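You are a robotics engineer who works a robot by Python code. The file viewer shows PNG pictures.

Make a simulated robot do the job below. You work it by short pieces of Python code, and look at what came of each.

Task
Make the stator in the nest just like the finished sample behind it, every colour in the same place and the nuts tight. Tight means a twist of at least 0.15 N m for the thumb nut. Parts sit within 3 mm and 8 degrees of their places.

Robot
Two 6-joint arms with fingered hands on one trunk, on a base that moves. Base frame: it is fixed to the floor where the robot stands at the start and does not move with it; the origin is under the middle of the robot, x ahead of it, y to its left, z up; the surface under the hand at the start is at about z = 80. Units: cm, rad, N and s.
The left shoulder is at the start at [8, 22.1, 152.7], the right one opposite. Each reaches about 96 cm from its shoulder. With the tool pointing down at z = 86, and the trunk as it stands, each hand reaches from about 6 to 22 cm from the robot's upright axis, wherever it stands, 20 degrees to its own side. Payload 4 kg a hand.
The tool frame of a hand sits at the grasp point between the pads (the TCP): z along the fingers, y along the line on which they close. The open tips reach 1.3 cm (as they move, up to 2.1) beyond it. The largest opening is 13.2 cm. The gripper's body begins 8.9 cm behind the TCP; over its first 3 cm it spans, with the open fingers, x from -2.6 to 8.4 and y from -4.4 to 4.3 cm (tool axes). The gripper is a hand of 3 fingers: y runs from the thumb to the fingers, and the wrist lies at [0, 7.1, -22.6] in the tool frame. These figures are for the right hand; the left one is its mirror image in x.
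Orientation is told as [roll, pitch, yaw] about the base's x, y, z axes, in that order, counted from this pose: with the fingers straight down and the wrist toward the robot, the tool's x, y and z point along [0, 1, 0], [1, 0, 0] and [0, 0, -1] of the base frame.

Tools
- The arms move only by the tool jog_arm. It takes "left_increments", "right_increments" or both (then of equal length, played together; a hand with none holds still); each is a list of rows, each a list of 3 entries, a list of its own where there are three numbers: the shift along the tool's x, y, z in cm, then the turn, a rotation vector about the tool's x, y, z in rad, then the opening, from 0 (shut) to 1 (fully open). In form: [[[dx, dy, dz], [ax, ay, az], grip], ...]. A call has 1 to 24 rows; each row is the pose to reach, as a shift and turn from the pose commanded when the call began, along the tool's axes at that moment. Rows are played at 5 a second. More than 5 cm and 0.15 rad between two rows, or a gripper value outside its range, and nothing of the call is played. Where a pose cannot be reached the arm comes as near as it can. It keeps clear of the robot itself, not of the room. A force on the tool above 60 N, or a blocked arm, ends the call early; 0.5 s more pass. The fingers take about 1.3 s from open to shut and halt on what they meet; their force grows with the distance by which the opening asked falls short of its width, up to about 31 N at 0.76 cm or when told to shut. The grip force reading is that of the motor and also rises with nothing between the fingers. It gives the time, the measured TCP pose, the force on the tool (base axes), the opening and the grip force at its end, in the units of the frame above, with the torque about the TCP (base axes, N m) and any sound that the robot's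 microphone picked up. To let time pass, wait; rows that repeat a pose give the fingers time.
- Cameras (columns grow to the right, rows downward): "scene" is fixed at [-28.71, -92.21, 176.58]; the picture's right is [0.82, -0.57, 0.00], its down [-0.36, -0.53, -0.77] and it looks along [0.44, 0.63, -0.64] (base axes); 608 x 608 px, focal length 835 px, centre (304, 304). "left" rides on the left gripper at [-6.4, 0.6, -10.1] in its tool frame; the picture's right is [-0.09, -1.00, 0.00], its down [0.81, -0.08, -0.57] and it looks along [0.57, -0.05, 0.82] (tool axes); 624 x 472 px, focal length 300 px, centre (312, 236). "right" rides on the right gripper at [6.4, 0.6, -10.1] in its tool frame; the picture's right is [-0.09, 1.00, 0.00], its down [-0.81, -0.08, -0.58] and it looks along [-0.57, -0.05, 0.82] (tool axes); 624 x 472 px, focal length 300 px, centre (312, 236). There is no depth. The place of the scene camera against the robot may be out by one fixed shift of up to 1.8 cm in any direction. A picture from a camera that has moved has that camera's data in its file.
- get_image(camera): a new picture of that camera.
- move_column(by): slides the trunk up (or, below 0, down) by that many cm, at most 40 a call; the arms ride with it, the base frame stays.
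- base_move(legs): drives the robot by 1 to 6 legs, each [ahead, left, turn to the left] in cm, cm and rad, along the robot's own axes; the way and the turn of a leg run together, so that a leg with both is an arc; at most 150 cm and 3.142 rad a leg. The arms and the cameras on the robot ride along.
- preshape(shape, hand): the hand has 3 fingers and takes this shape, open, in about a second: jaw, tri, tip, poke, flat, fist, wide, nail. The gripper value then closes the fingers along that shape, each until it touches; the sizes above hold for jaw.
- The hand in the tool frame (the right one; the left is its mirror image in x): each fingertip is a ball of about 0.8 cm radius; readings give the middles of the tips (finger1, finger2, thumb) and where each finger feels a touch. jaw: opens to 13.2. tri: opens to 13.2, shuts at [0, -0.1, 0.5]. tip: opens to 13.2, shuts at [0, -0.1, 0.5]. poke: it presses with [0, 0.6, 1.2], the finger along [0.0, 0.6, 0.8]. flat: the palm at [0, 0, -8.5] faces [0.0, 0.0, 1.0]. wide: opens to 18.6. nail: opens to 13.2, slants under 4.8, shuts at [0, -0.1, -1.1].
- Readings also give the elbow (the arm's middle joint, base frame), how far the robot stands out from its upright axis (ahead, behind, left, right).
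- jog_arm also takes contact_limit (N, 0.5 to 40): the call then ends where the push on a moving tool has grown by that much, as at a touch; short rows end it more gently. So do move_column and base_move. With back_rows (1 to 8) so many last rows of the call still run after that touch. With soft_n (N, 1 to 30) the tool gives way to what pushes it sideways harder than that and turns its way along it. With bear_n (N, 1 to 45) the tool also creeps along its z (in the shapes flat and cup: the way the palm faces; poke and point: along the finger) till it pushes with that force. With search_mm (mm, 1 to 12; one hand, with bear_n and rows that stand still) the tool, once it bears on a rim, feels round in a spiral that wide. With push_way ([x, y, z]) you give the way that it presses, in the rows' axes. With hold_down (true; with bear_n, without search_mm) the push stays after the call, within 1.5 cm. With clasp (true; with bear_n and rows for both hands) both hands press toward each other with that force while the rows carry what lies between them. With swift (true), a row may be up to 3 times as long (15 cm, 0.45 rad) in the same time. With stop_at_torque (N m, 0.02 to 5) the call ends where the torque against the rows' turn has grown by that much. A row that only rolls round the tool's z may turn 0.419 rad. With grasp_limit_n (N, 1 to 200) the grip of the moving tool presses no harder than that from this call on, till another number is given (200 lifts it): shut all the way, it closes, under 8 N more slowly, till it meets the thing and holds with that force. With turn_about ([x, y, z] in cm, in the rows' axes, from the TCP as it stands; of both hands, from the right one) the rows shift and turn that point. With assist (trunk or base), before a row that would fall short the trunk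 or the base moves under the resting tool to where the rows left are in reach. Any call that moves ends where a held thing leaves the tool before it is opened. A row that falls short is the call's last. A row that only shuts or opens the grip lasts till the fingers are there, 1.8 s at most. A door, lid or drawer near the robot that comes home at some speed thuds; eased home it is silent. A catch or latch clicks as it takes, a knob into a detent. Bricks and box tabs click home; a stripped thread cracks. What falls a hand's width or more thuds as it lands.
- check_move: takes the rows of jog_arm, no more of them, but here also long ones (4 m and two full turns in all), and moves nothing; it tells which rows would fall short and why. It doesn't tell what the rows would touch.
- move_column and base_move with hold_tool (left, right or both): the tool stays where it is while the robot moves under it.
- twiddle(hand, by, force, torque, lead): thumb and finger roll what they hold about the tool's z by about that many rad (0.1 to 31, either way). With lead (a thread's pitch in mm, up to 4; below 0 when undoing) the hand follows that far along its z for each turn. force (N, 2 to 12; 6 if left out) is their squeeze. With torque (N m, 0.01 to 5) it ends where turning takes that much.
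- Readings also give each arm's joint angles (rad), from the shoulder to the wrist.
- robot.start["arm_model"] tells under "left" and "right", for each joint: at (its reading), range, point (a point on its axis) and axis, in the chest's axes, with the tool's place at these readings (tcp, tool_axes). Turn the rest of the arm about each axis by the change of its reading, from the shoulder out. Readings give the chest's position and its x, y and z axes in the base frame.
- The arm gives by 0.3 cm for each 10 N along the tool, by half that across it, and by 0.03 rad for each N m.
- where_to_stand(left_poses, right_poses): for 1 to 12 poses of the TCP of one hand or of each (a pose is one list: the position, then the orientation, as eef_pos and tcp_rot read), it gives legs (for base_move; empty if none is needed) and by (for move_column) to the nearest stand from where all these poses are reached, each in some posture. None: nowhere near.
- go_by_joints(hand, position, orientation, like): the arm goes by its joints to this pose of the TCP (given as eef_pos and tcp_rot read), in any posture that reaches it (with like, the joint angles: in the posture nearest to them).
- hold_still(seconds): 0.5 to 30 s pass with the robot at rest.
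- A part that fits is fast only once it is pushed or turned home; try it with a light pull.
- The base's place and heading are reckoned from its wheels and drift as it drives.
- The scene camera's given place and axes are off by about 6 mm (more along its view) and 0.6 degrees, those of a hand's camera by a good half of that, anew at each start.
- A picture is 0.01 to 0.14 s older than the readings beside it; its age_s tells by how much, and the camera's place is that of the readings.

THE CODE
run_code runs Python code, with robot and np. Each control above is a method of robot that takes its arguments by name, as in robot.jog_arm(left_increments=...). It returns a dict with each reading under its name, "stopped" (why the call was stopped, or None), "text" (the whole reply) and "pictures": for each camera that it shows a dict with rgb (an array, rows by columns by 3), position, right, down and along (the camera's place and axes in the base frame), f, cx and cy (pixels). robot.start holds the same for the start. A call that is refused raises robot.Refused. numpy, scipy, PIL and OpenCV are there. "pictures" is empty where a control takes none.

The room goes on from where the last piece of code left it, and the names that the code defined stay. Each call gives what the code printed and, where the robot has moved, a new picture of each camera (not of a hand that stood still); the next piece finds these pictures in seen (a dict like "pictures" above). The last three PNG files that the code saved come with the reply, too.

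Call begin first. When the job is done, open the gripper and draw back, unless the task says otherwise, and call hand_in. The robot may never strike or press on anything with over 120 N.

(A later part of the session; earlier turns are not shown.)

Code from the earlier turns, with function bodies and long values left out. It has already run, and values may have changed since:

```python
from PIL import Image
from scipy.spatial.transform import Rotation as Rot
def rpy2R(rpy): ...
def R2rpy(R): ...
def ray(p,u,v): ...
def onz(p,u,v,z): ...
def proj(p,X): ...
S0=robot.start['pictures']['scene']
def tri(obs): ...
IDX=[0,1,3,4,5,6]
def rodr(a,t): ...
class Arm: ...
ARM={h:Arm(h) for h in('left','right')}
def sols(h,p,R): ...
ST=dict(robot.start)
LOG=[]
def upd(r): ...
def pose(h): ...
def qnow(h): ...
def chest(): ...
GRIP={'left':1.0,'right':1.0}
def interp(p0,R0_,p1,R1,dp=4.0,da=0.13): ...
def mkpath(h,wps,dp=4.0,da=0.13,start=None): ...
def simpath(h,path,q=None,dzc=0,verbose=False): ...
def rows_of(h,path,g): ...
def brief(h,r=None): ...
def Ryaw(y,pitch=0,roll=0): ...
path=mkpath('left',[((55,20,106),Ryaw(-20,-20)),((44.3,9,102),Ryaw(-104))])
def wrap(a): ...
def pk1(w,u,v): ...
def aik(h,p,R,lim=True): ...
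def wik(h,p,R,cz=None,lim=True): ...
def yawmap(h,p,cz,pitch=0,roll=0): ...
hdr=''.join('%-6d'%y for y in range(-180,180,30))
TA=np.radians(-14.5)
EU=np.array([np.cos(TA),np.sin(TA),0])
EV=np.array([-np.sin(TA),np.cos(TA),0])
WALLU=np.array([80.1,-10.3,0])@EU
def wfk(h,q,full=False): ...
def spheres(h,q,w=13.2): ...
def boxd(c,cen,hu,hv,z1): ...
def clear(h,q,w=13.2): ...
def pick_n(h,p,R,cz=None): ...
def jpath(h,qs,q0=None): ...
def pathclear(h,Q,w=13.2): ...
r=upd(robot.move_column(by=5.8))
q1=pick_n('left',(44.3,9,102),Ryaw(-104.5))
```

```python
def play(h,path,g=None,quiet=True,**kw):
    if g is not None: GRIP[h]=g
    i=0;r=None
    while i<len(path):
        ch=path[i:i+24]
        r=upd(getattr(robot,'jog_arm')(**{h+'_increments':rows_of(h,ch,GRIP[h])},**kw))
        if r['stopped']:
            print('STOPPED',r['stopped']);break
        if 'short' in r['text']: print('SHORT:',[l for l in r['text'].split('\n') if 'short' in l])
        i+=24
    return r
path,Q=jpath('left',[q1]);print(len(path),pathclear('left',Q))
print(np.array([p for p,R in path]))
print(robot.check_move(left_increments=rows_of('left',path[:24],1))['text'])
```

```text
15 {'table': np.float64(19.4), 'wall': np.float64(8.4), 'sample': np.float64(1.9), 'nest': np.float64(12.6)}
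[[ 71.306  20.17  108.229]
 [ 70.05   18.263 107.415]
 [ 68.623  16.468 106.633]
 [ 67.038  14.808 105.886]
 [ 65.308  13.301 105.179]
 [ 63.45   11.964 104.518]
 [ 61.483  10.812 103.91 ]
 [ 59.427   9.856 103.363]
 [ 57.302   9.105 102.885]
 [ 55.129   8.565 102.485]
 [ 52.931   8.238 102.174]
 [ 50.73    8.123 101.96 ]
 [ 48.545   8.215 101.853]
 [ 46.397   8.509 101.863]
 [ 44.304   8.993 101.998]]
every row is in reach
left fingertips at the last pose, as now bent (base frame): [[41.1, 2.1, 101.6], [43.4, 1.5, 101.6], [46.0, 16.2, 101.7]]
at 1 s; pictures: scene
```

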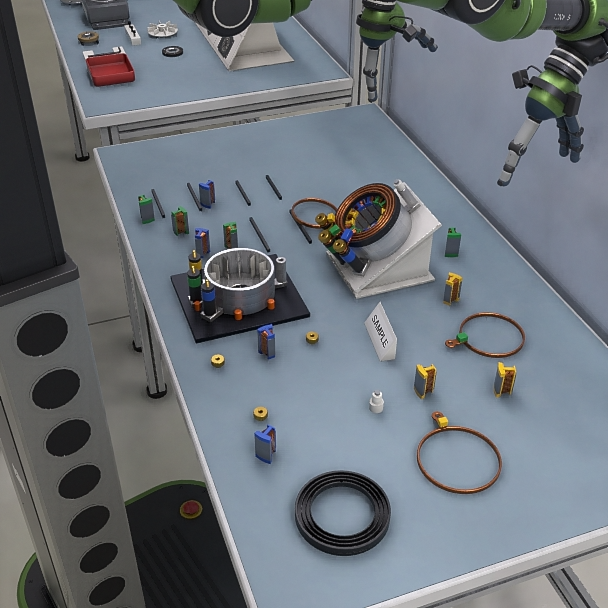

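```python
print(onz(S0,357,297,80),onz(S0,434,279,80),[onz(S0,397,181,z) for z in(92,95,98)])
qa=pick_n('left',(55,22,108),Ryaw(-70,-25));qb=pick_n('left',(42,10,104),Ryaw(-104.5));print(qa,qb)
path,Q=jpath('left',[qa,qb]);print(len(path),pathclear('left',Q))
play('left',path);brief('left');print(qnow('left'))
```

```text
[46.672 -0.66  80.   ] [61.8   -4.669 80.   ] [array([65.183, 11.578, 92.   ]), array([61.853,  7.897, 95.   ]), array([58.522,  4.215, 98.   ])]
[ 0.06   0.242  1.694 -0.276 -1.998 -1.389] [-0.533 -0.009  1.861 -0.733 -1.964 -1.543]
16 {'table': np.float64(22.1), 'wall': np.float64(8.7), 'sample': np.float64(5.0), 'nest': np.float64(13.8)}
left t 6.0 pos [41.61, 9.99, 104.12] rpy [   0.     0.1 -104.5] F [-0.6, -0.4, -0.7] M [0.03, -0.01, 0.0] w 13.18 gf 0.1 stop None
[-0.541 -0.024  1.878 -0.735 -1.97  -1.538]
at 6 s; pictures: scene, left
```

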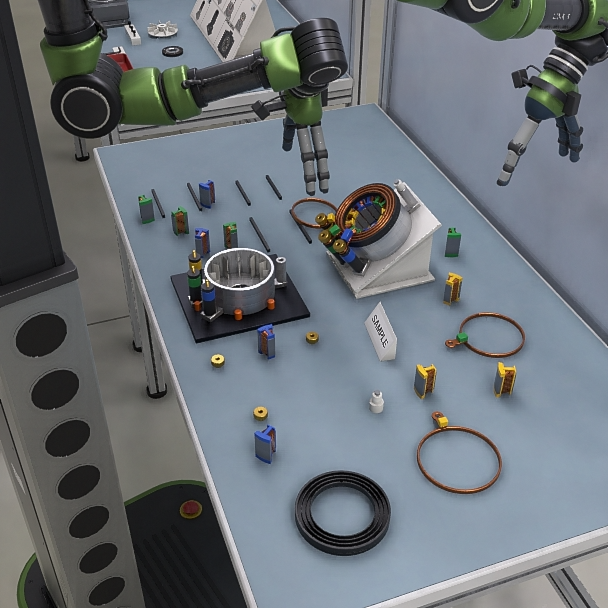

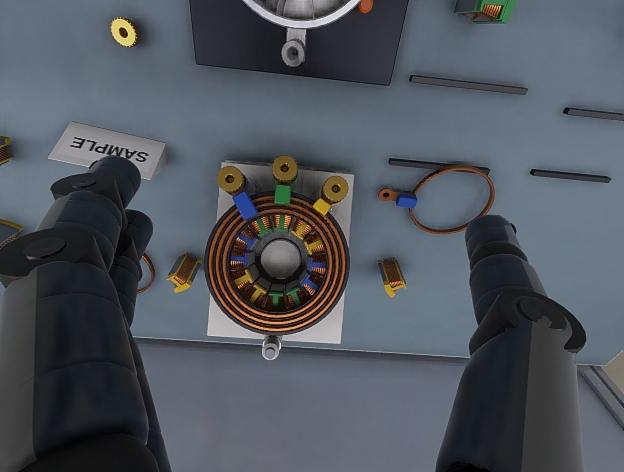

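```python
PICS={}
def keep(name,p): PICS[name]=p;return p
def zoom(p,box,s,fn,pts=None,grid=True):
    from PIL import ImageDraw
    x0,y0,x1,y1=[int(b) for b in box]
    im=Image.fromarray(p['rgb']).crop((x0,y0,x1,y1)).resize((int((x1-x0)*s),int((y1-y0)*s)),Image.BICUBIC)
    d=ImageDraw.Draw(im)
    if grid:
        st=10 if s>=6 else 20 if s>=3 else 50
        for x in range((x0//st+1)*st,x1,st): d.line([((x-x0)*s,0),((x-x0)*s,8)],fill=(255,255,0));d.text(((x-x0)*s+2,8),str(x),fill=(255,255,0))
        for y in range((y0//st+1)*st,y1,st): d.line([(0,(y-y0)*s),(8,(y-y0)*s)],fill=(255,255,0));d.text((10,(y-y0)*s-5),str(y),fill=(255,255,0))
    if pts is not None:
        for poly in pts:
            poly=np.atleast_2d(poly);q=[((u-x0)*s,(v-y0)*s) for u,v in poly]
            if len(q)==1: u,v=q[0];d.line([(u-5,v),(u+5,v)],fill=(255,0,255));d.line([(u,v-5),(u,v+5)],fill=(255,0,255))
            else: d.line(q,fill=(255,0,255))
    if fn: im.save(fn)
    return im
p=keep('samp1',seen['left'])
zoom(p,(190,145,370,370),6,'a.png')
zoom(p,(370,60,620,310),4,'b.png')
```

```text
at 6 s; pictures: a.png, b.png
```

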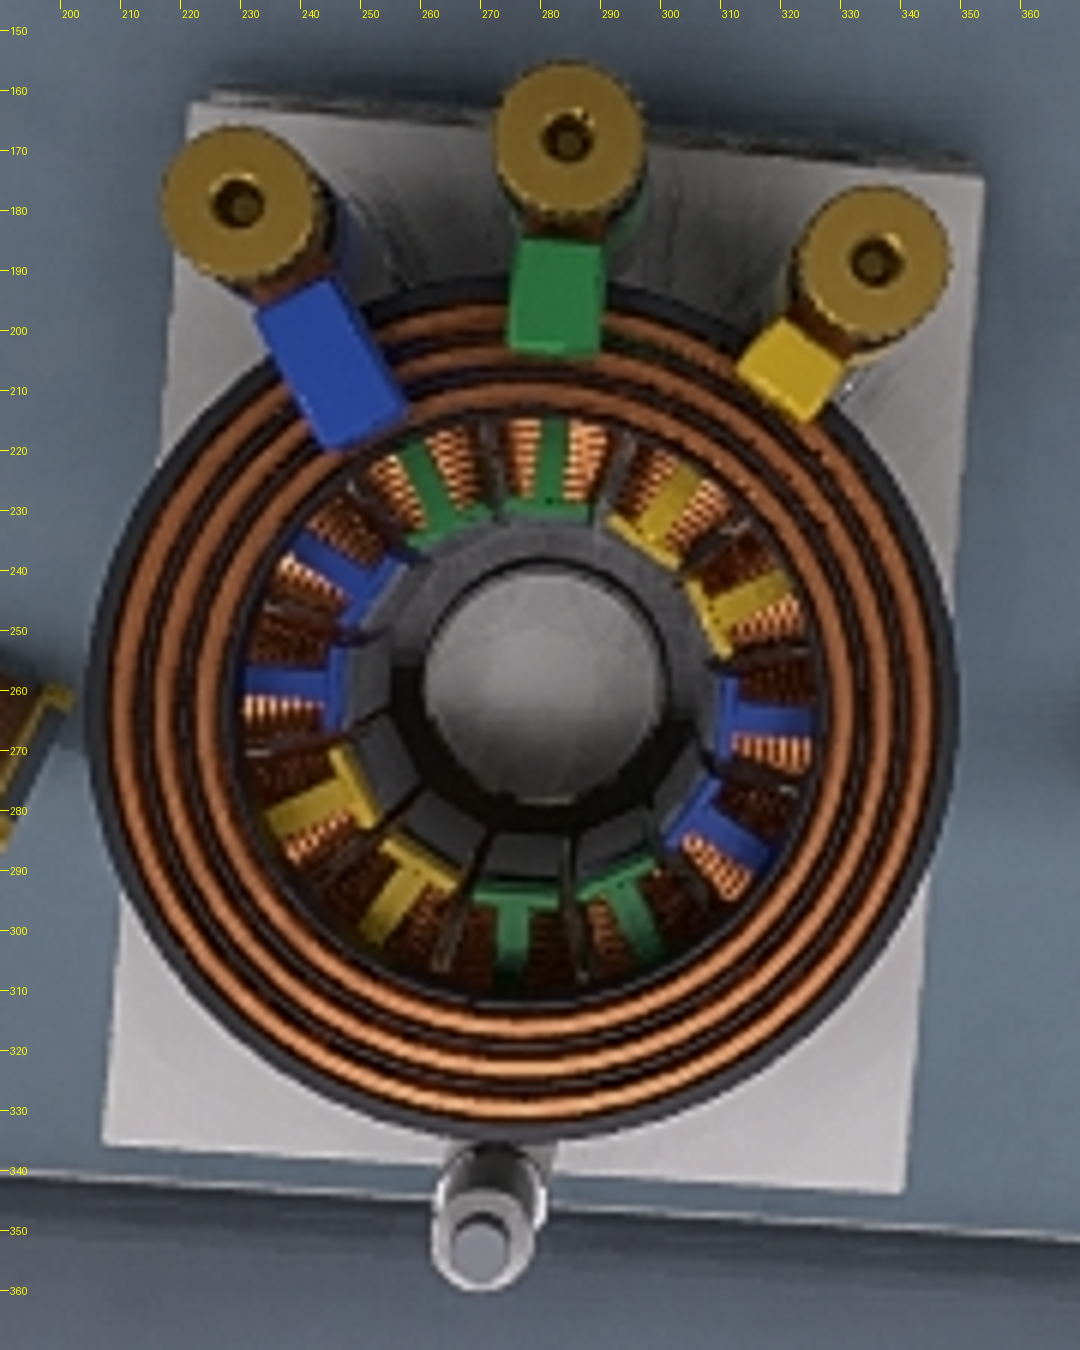

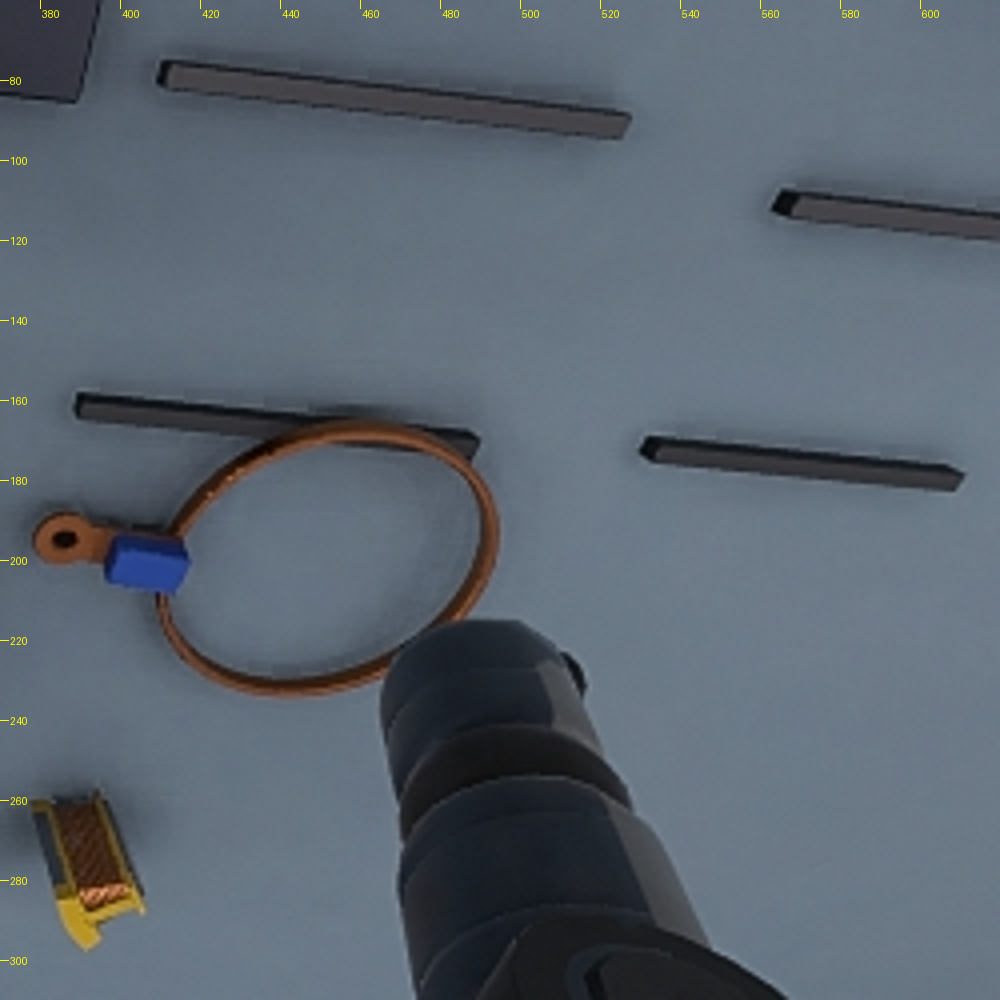

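```python
CAMT={'left':np.array([-6.4,0.6,-10.1]),'right':np.array([6.4,0.6,-10.1])}
def cam_in_tool(h,pic,st=None):
    st=st or ST
    p=np.array(st[h+'_eef_pos']);R=rpy2R(st[h+'_tcp_rot'])
    return R.T@(pic['position']-p), R.T@np.array([pic['right'],pic['down'],pic['along']]).T
print(cam_in_tool('left',robot.start['pictures']['left'],robot.start))
print(cam_in_tool('left',seen['left']))
print(cam_in_tool('right',robot.start['pictures']['right'],robot.start))
def Rtool(yaw,tilt_y=0,tilt_x=0):
    return Ryaw(yaw)@Rot.from_euler('y',tilt_y,degrees=True).as_matrix()@Rot.from_euler('x',tilt_x,degrees=True).as_matrix()
CAMA={'left':np.array([.57,-.05,.82]),'right':np.array([-.57,-.05,.82])}
def lookpose(h,X,R,dist):
    return np.array(X,float)-R@(CAMT[h]+CAMA[h]*dist),R
def goj(h,p,R,via=[],minc=1.0,w=13.2,g=None,fix=True,**kw):
    qs=[pick_n(h,a,b) for a,b in list(via)+[(p,R)]]
    assert all(q is not None for q in qs),('no ik',qs)
    path,Q=jpath(h,qs);c=pathclear(h,Q,w)
    assert min(c.values())>minc,c
    path[-1]=(np.array(p,float),R)
    r=play(h,path,g,**kw)
    return r
def snap(h,name):
    r=upd(robot.get_image(camera=h));p=dict(r['pictures'][h]);p['tcp']=pose(h) if h!='scene' else None;p['h']=h;PICS[name]=p;return p
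for yaw in(-104.5,-130,-160,-190):
    p,R=lookpose('left',(30,13,85),Rtool(yaw,-33),21);q=pick_n('left',p,R);print(yaw,p,q,None if q is None else clear('left',q))
```

```text
(array([ -6.571,   0.638, -10.141]), array([[-0.093,  0.816,  0.571],
       [-0.996, -0.077, -0.052],
       [ 0.001, -0.573,  0.819]]))
(array([ -6.423,   0.633, -10.041]), array([[-0.094,  0.814,  0.573],
       [-0.996, -0.077, -0.054],
       [ 0.   , -0.575,  0.818]]))
(array([  6.639,   0.836, -10.238]), array([[-0.094, -0.815, -0.572],
       [ 0.996, -0.077, -0.054],
       [ 0.   , -0.574,  0.819]]))
-104.5 [29.119 12.763 94.005] None None
-130 [29.103 13.165 94.005] [-0.704 -0.081  1.533 -0.749 -1.92  -1.873] {'table': np.float64(12.02677167082551), 'wall': np.float64(40.70050076028756), 'sample': np.float64(7.696620627115989), 'nest': np.float64(3.0267716708255166)}
-160 [29.306 13.592 94.005] [-0.867 -0.21   1.655 -0.848 -1.658 -2.123] {'table': np.float64(12.026497557408106), 'wall': np.float64(46.76688835233442), 'sample': np.float64(8.328493026014623), 'nest': np.float64(3.026497557408112)}
-190 [29.695 13.86  94.005] [-0.981 -0.376  1.786 -0.888 -1.324 -2.358] {'table': np.float64(12.026274509526132), 'wall': np.float64(46.48265709446615), 'sample': np.float64(7.975767252861027), 'nest': np.float64(3.026274509526138)}
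at 6 s; pictures: none, as the robot has not moved
```

```python
PICS['samp1']=dict(PICS['samp1']);PICS['samp1']['tcp']=pose('left');PICS['samp1']['h']='left'
p,R=lookpose('left',(30,13,85),Rtool(-135,-33),21)
goj('left',p,R);brief('left');print(p,np.degrees(R2rpy(R)))
pc=snap('left','n1');print(cam_in_tool('left',pc))
zoom(pc,(170,90,460,380),4,'a.png')
```

```text
left t 8.6 pos [29.43, 13.15, 93.84] rpy [ -33.     0.  -135.2] F [-1.1, -1.0, -0.7] M [0.01, -0.02, 0.01] w 13.18 gf 0.1 stop None
[29.121 13.243 94.005] [ -33.    0. -135.]
(array([ -6.487,   0.565, -10.096]), array([[-0.091,  0.815,  0.573],
       [-0.996, -0.075, -0.053],
       [-0.   , -0.575,  0.818]]))
at 9 s; pictures: scene, left, a.png
```

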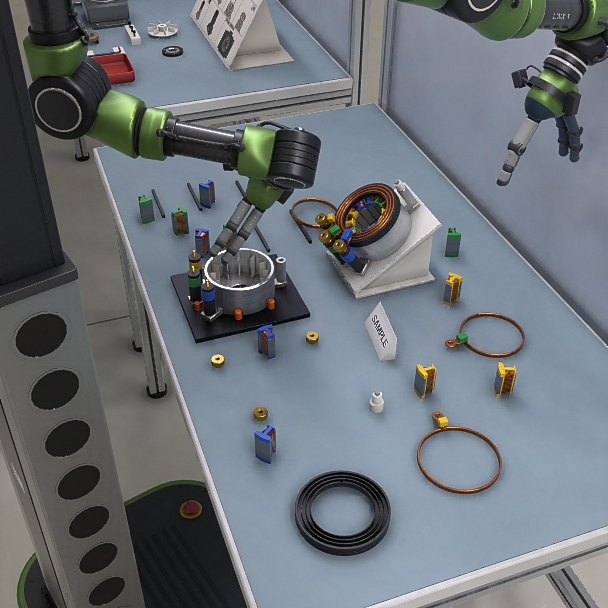

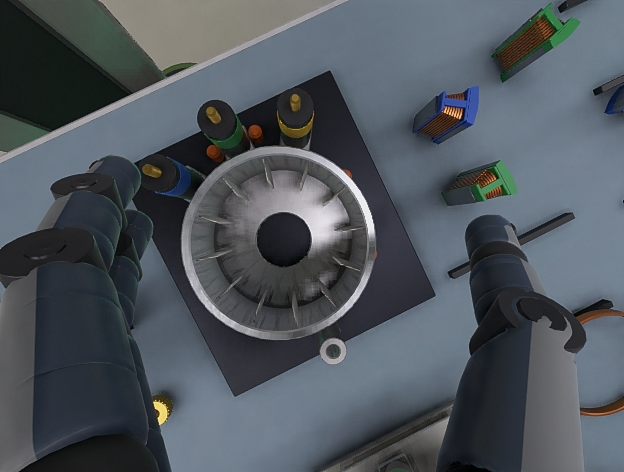

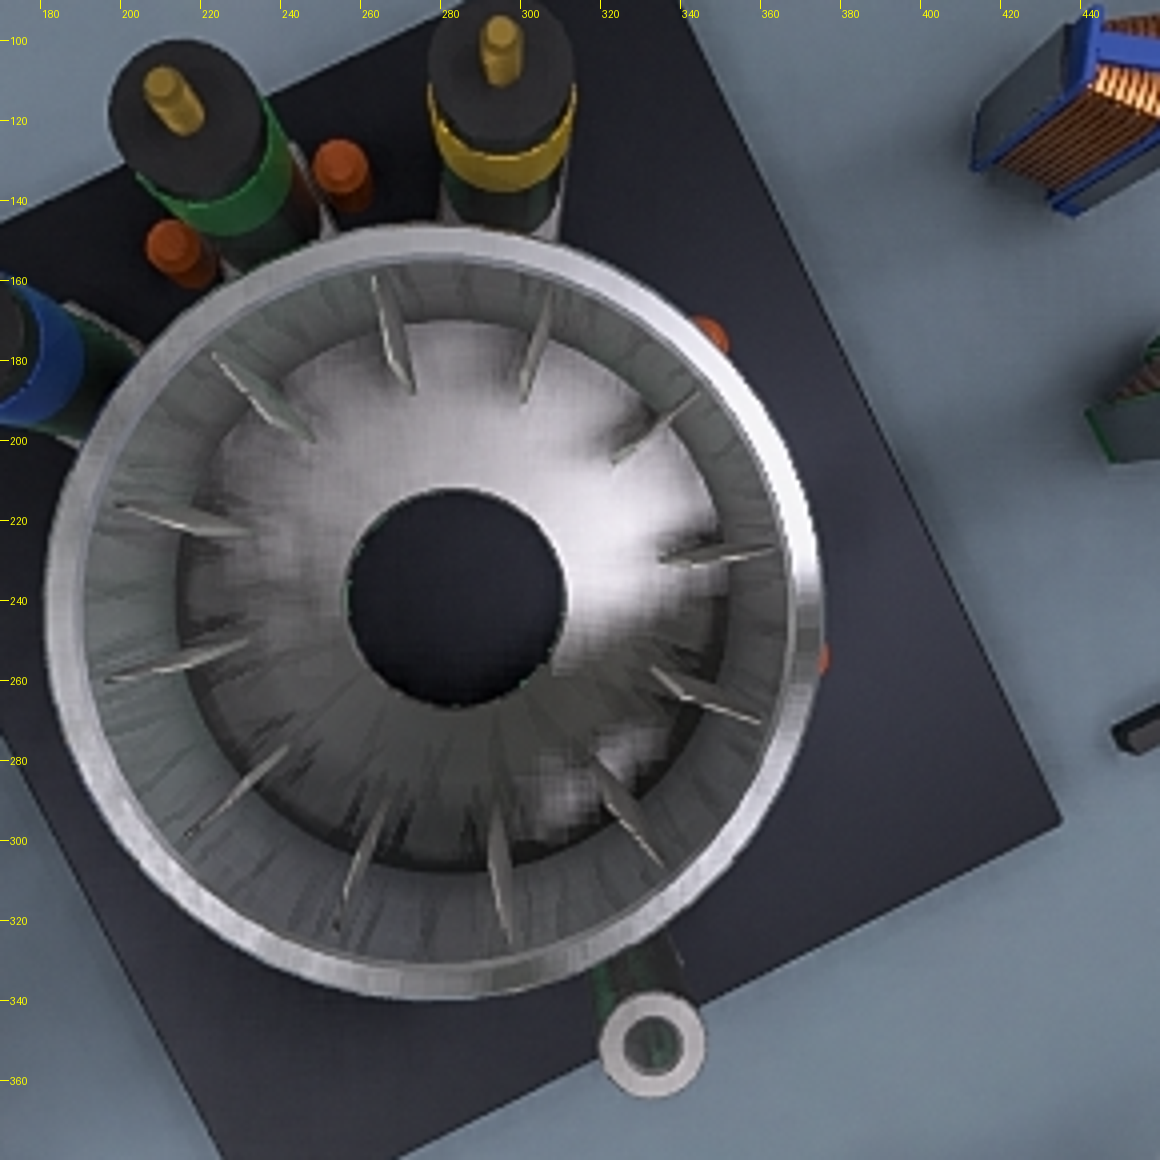

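```python
for l in LOG: print(l.get('t'),l.get('left_eef_pos'),l.get('left_tcp_rot'),l.get('right_eef_pos'),l.get('chest position'))
print(robot.get_image(camera='left')['text'])
for i in range(3):
    r=upd(robot.hold_still(seconds=0.6));brief('left');print(ST['chest position'],ST['left_joint angles'],ST['right_eef_pos'])
    pc=snap('left','tmp');print(cam_in_tool('left',pc)[0],pc['position'],pc['age_s'])
```

```text
1.4 [72.86, 22.17, 108.96] [0.001, -0.498, 0.002] [68.19, -17.72, 108.76] [0.66, 0.09, 158.25]
6.0 [41.61, 9.99, 104.12] [0.0, 0.001, -1.823] [68.05, -17.57, 108.84] [0.41, -0.06, 158.38]
8.6 [29.43, 13.15, 93.84] [-0.576, 0.0, -2.36] [68.03, -17.57, 108.84] [0.39, -0.05, 158.38]
None None None None None
taken
left t 9.2 pos [29.44, 13.13, 93.84] rpy [ -33.     0.  -135.2] F [-0.3, -0.2, -0.3] M [0.02, 0.02, -0.02] w 13.18 gf 0.1 stop None
[0.39, -0.06, 158.38] [-0.74, -0.101, 0.0, 1.555, -0.77, -1.88, -1.915] [68.03, -17.57, 108.84]
[ -6.487   0.565 -10.096] [ 29.08  12.69 105.84] 0.035
left t 9.8 pos [29.44, 13.13, 93.84] rpy [ -33.     0.  -135.2] F [-0.9, 0.0, 0.8] M [-0.03, -0.03, 0.04] w 13.18 gf 0.0 stop None
[0.39, -0.06, 158.38] [-0.74, -0.101, 0.0, 1.555, -0.77, -1.88, -1.915] [68.03, -17.57, 108.84]
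[ -6.487   0.565 -10.096] [ 29.08  12.69 105.84] 0.034
left t 10.4 pos [29.44, 13.13, 93.84] rpy [ -33.     0.  -135.2] F [-1.0, -0.8, -0.2] M [0.0, -0.02, 0.01] w 13.18 gf 0.0 stop None
[0.39, -0.06, 158.38] [-0.74, -0.101, 0.0, 1.555, -0.77, -1.88, -1.915] [68.03, -17.57, 108.84]
[ -6.487   0.565 -10.096] [ 29.08  12.69 105.84] 0.032
at 10 s; pictures: scene
```

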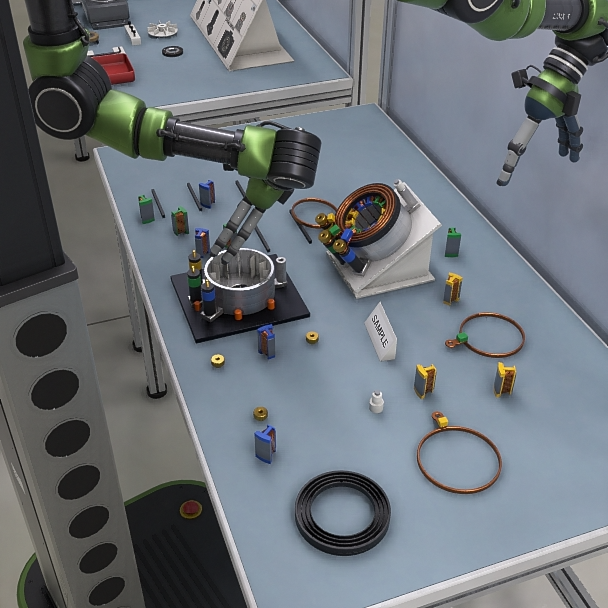

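```python
D=[]
p0,Rr0=pose('left')
d=Rr0.T@np.array([0,0,0.6])
for i in range(8):
    r=upd(robot.jog_arm(left_increments=[[list(d),[0,0,0],1.0]]))
    pc=r['pictures'].get('left')
    r2=snap('left','z%d'%i)
    print(ST['t'],np.array(ST['left_eef_pos'])-p0-[0,0,.6*(i+1)],ST['left_tcp_rot'],r2['position']-[0,0,.6*(i+1)],r2['along'],None if pc is None else pc['position']-[0,0,.6*(i+1)],ST['left_joint angles'])
print(r['text'])
```

```text
11.0 [-0.19 -0.05  0.04] [-0.574, 0.001, -2.362] [ 28.93  12.66 105.96] [ 0.063  0.012 -0.998] None [-0.742, -0.108, 0.0, 1.58, -0.773, -1.894, -1.927]
11.6 [-0.12  0.12  0.11] [-0.574, 0.001, -2.362] [ 28.98  12.76 105.89] [ 0.064  0.012 -0.998] None [-0.74, -0.112, 0.0, 1.6, -0.778, -1.904, -1.939]
12.4 [-0.23  0.21  0.18] [-0.577, -0.002, -2.362] [ 29.09  12.67 105.9 ] [ 0.06   0.012 -0.998] None [-0.742, -0.115, 0.0, 1.621, -0.782, -1.92, -1.953]
13.1 [-0.07  0.12  0.03] [-0.573, -0.002, -2.363] [ 28.89  12.69 105.94] [ 0.061  0.012 -0.998] None [-0.74, -0.117, 0.0, 1.642, -0.787, -1.93, -1.967]
13.8 [-0.15  0.06  0.05] [-0.576, -0.002, -2.362] [ 29.11  12.68 105.9 ] [ 0.062  0.011 -0.998] None [-0.74, -0.119, 0.0, 1.662, -0.792, -1.943, -1.981]
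14.7 [-0.02 -0.01  0.24] [-0.574, -0.002, -2.361] [ 29.08  12.69 106.  ] [ 0.063  0.012 -0.998] None [-0.74, -0.12, 0.0, 1.682, -0.798, -1.957, -1.995]
15.3 [0.04 0.26 0.04] [-0.574, -0.002, -2.361] [ 29.11  12.8  105.84] [ 0.061  0.011 -0.998] None [-0.738, -0.122, 0.0, 1.7, -0.803, -1.965, -2.009]
15.9 [-0.07  0.16  0.02] [-0.574, -0.002, -2.361] [ 29.11  12.7  105.85] [ 0.061  0.013 -0.998] None [-0.737, -0.124, 0.0, 1.721, -0.808, -1.977, -2.025]
t: 15.9
left_eef_pos: [29.37, 13.29, 98.66]
left_tcp_rot: [-0.574, -0.002, -2.361]
left_wrist_force: [0.2, 0.4, 0.4]
left_moment: [0.02, 0.01, 0.0]
left_grip_width: 13.18
left_grip_force: 0.0
left_shape: jaw
left_fingertips: [[-1.16, 7.4, 0.53], [1.26, 7.42, 0.58], [-0.06, -7.44, 0.39]]
left_joint angles: [-0.737, -0.124, 0.0, 1.721, -0.808, -1.977, -2.025]
left_elbow: [7.36, 22.63, 120.73]
right_eef_pos: [68.02, -17.57, 108.84]
right_tcp_rot: [-0.001, 0.004, 0.001]
right_wrist_force: [-0.8, -0.2, -0.1]
right_moment: [0.02, -0.01, 0.01]
right_grip_width: 13.18
right_grip_force: 0.0
right_shape: jaw
right_fingertips: [[1.19, 7.41, 0.41], [-1.19, 7.42, 0.44], [-0.02, -7.47, 0.36]]
right_joint angles: [-0.066, 1.077, 0.0, 0.237, 0.047, -2.012, 0.07]
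right_elbow: [42.63, -19.69, 143.97]
left joints allow a turn about the tool's z of: [1.047, 0.0]
trunk travel left (down, up): [-83.8, 0.2]
robot x, y, heading: [0.28, 0.17, -0.001]
stands out: [80.8, 29.0, 32.2, 29.7]
chest position: [0.39, -0.06, 158.38]
chest axes: [[1.0, 0.0, -0.0027], [0.0, 1.0, 0.0002], [0.0027, -0.0002, 1.0]]
at 16 s; pictures: scene, left
```

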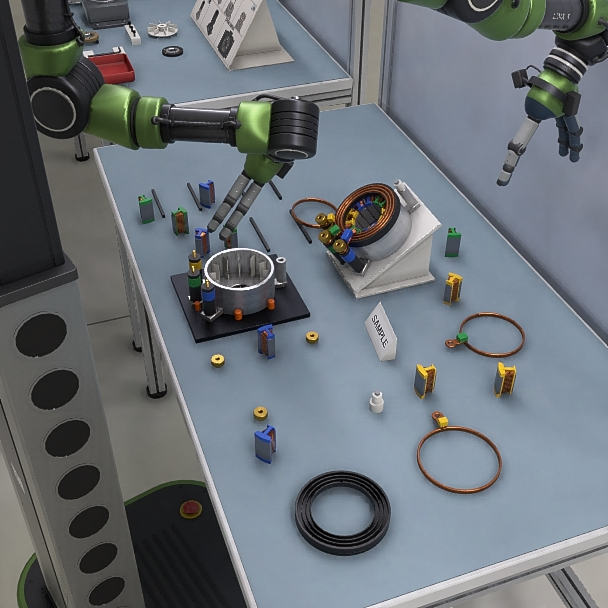

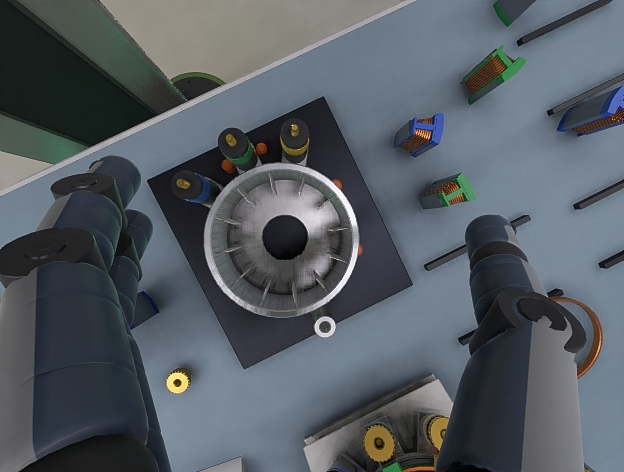

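```python
Ls=[l for l in LOG if l.get('t') and l['t']>10.9]
pm=np.mean([np.array(l['left_eef_pos'])+[0,0,.6*(7-i)] for i,l in enumerate(Ls)],0);Rm=rpy2R(np.mean([l['left_tcp_rot'] for l in Ls],0))
CMD={'left':(pm,Rm),'right':(np.array([68.08,-17.66,108.8]),rpy2R([-.001,.003,.001]))}
print(pm)
for i in range(8): PICS['z%d'%i]['cmd']=(pm-[0,0,.6*(7-i)],Rm)
PICS['n1']['cmd']=(pm-[0,0,4.8],Rm)
def upd(r):
    for k,v in r.items():
        if k!='pictures' and (k!='stopped' or 't' in r): ST[k]=v
    if 't' in r: LOG.append({k:v for k,v in r.items() if k!='pictures'})
    return r
def rows_of(h,path,g):
    p0,R=CMD[h]
    gs=g if np.ndim(g) else [g]*len(path)
    return [[list(map(float,R.T@(p-p0))),list(map(float,Rot.from_matrix(R.T@Ri).as_rotvec())),float(gi)] for (p,Ri),gi in zip(path,gs)]
def blend(h,a):
    p,R=CMD[h];pm,Rm=pose(h)
    CMD[h]=(p+a*(pm-p),R@Rot.from_rotvec(a*Rot.from_matrix(R.T@Rm).as_rotvec()).as_matrix())
def dev(h):
    p,R=CMD[h];pm,Rm=pose(h);return np.r_[pm-p,np.degrees(Rot.from_matrix(Rm@R.T).as_rotvec())]
STD=('t:','left_','right_','trunk travel','robot x','stands out','chest ','left joints allow','right joints allow')
def extra(r): return [l for l in r['text'].split('\n') if not l.startswith(STD)]
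def play(h,path,g=None,alpha=0.0,**kw):
    if g is not None: GRIP[h]=g
    i=0;r=None
    while i<len(path):
        ch=path[i:i+24]
        r=upd(robot.jog_arm(**{h+'_increments':rows_of(h,ch,GRIP[h])},**kw))
        ex=extra(r)
        if ex: print('  >>',ex)
        CMD[h]=(np.array(ch[-1][0],float),ch[-1][1])
        if r['stopped'] or np.abs(dev(h)[:3]).max()>0.6 or np.abs(dev(h)[3:]).max()>1.5:
            print('  stop/dev:',r['stopped'],dev(h));blend(h,1.0);break
        if alpha: blend(h,alpha)
        i+=24
    return r
def snap(h,name=None):
    r=robot.get_image(camera=h);p=dict(r['pictures'][h]);p['h']=h
    if h!='scene': p['tcp']=pose(h);p['cmd']=(CMD[h][0].copy(),CMD[h][1].copy());p['q']=qnow(h);p['tips']=np.array(ST[h+'_fingertips'])
    if name: PICS[name]=p
    return p
def mkpath(h,wps,dp=4.0,da=0.13,start=None):
    p,R=CMD[h] if start is None else start;out=[]
    for p1,R1 in wps:
        p1=np.array(p1,float);out+=interp(p,R,p1,R1,dp,da);p,R=p1,R1
    return out
views=[(-105,0,22),(-150,0,22),(-190,0,22),(-190,-30,20),(-120,-15,24)]
for k,(yaw,ty,dist) in enumerate(views):
    p,R=lookpose('left',(29,13.3,85.5),Rtool(yaw,ty),dist)
    q=pick_n('left',p,R);print(p,q,None if q is None else clear('left',q))
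```

```text
[29.339 13.239 98.729]
[22.94  14.406 93.44 ] [-0.828 -0.481  1.945 -0.596 -1.835 -1.055] {'table': np.float64(12.038952892996917), 'wall': np.float64(55.08277997828861), 'sample': np.float64(19.03798045483008), 'nest': np.float64(3.046300813420626)}
[25.497 18.367 93.44 ] [-0.557 -0.639  2.024 -0.682 -1.117 -1.836] {'table': np.float64(12.038351887484566), 'wall': np.float64(53.66013117874162), 'sample': np.float64(15.153241337136496), 'nest': np.float64(3.038358670130043)}
[29.574 19.434 93.44 ] None None
[28.811 14.532 93.456] [-0.965 -0.422  1.819 -0.861 -1.274 -2.332] {'table': np.float64(11.517498582689967), 'wall': np.float64(47.52023228936113), 'sample': np.float64(9.013342447756), 'nest': np.float64(2.517498582689973)}
[24.757 15.057 96.638] [-0.715 -0.364  1.94  -0.676 -1.898 -1.594] {'table': np.float64(14.941064058758172), 'wall': np.float64(49.68917640162394), 'sample': np.float64(16.071578028832256), 'nest': np.float64(5.941064058758178)}
at 16 s; pictures: none, as the robot has not moved
```

```python
def sheet(ims,fn,cols=2):
    ims=[Image.fromarray(i) if isinstance(i,np.ndarray) else i for i in ims]
    w=max(i.size[0] for i in ims);h=max(i.size[1] for i in ims);rows=(len(ims)+cols-1)//cols
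    S=Image.new('RGB',(w*cols,h*rows))
    for k,i in enumerate(ims): S.paste(i,((k%cols)*w,(k//cols)*h))
    S.save(fn)
views=[(-120,-15,24),(-190,-30,20),(-150,0,22),(-105,0,22)]
for k,(yaw,ty,dist) in enumerate(views):
    p,R=lookpose('left',(29,13.3,85.5),Rtool(yaw,ty),dist)
    goj('left',p,R);print(dev('left'));pc=snap('left','v%d'%k);print('   ',pc['cmd'][1].T@(pc['position']-pc['cmd'][0]))
sheet([PICS['v%d'%k]['rgb'] for k in range(4)],'a.png')
```

```text
[-0.187 -0.147 -0.038 -0.229 -0.053  0.08 ]
    [-6.406  0.678 -9.995]
[ 0.109 -0.022  0.044  0.126 -0.08   0.226]
    [ -6.341   0.641 -10.177]
[-0.077  0.073 -0.07  -0.198 -0.115  0.229]
    [ -6.463   0.549 -10.17 ]
[ 0.03  -0.086  0.02  -0.184 -0.247  0.206]
    [ -6.436   0.706 -10.11 ]
at 23 s; pictures: scene, left, a.png
```

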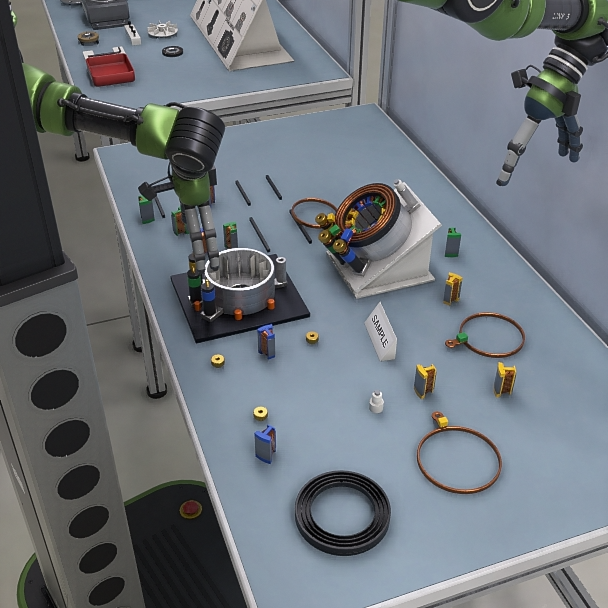

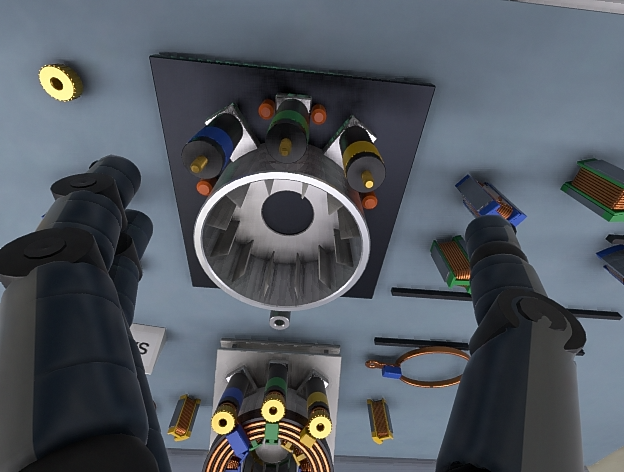

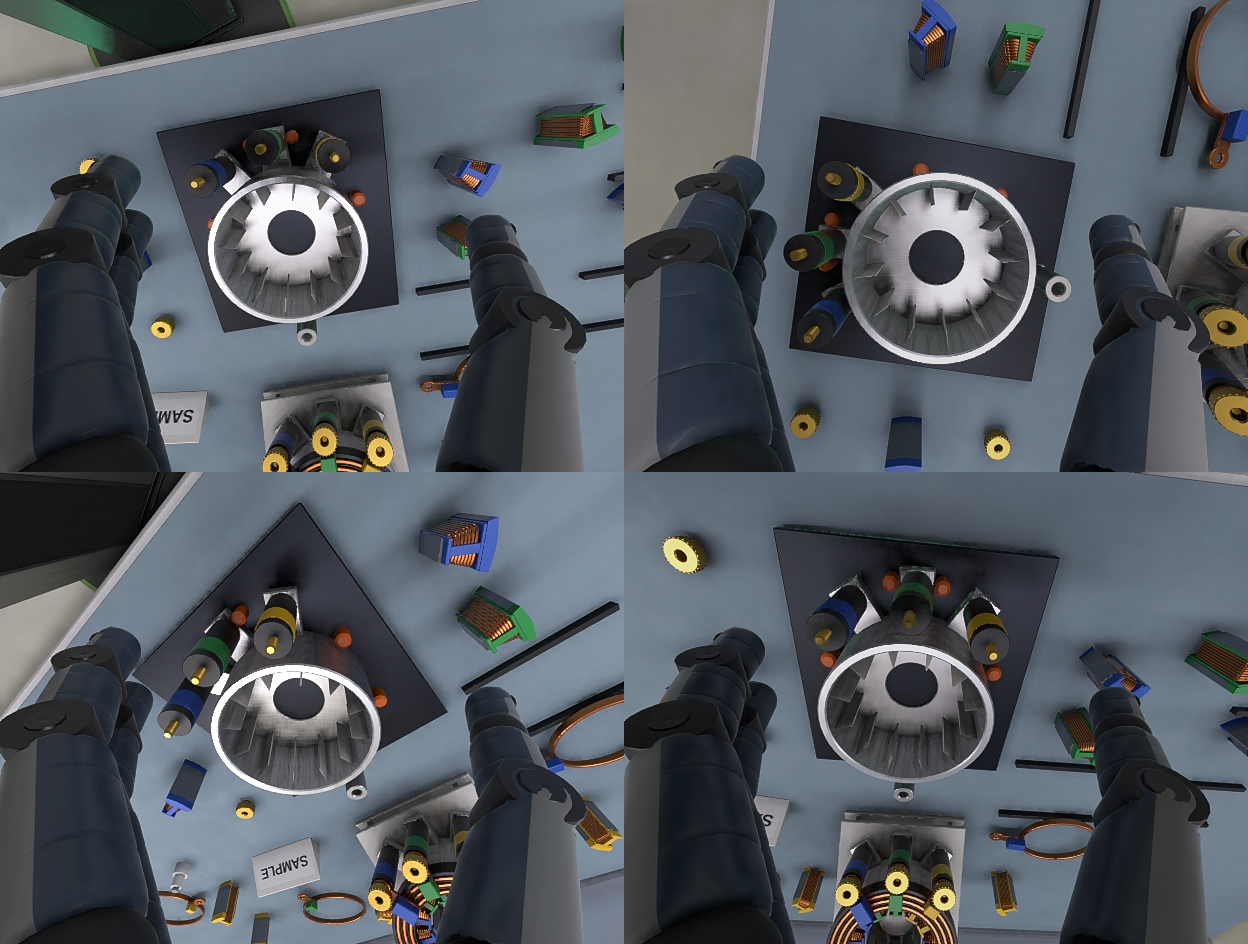

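```python
obs={
'c_nl':[('v0',380,90.5),('v1',821-624,117),('v2',301,503-472),('v3',435,86),('z7',324.5,96.5),('n1',331,70.5)],
'c_nr':[('v0',157,132.5),('v1',790-624,348),('v3',150,56),('z7',147.5,180.5)],
'c_fl':[('v0',399,304),('v1',1074-624,162.5),('v2',447,713-472),('v3',372,298),('z7',412.5,285),('n1',435,295.5)],
'c_fr':[('v0',224,333),('v1',1031-624,381),('z7',245.5,369),('n1',235,396.5)],
'boss':[('v0',306.5,337),('v1',1058-624,289),('v2',357.5,792-472),('v3',279.5,323),('z7',325,327),('n1',333,351.3)],
'sy':[('v0',336,158),('v2',273.5,649-472),('v3',369,184),('n1',295,98.5)],
'sg':[('v2',196,678-472),('v3',285,151),('n1',211.5,111.5)],
'sb':[('v0',195,185),('v2',168.5,734-472),('v3',195.5,168)],
}
for k,o in obs.items(): print(k,*tri([(PICS[n],u,v) for n,u,v in o]))
zoom(PICS['v3'],(170,90,400,340),5,'a.png')
zoom(PICS['v2'],(140,100,400,340),5,'b.png')
zoom(PICS['v1'],(150,140,460,380),4,'c.png')
```

```text
c_nl [21.408 22.911 81.126] [0.08  0.209 0.065 0.071 0.074 0.068]
c_nr [16.599  4.786 81.197] [0.085 0.116 0.035 0.111]
c_fl [41.08  17.621 81.431] [0.067 0.234 0.15  0.112 0.163 0.082]
c_fr [36.397 -0.424 81.315] [0.04  0.195 0.12  0.044]
boss [36.71   9.146 86.929] [0.058 0.2   0.153 0.08  0.122 0.032]
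sy [23.854 17.185 89.115] [0.055 0.094 0.013 0.07 ]
sg [21.404 13.214 89.065] [0.049 0.029 0.024]
sb [21.551  8.584 89.217] [0.041 0.033 0.043]
at 23 s; pictures: a.png, b.png, c.png
```

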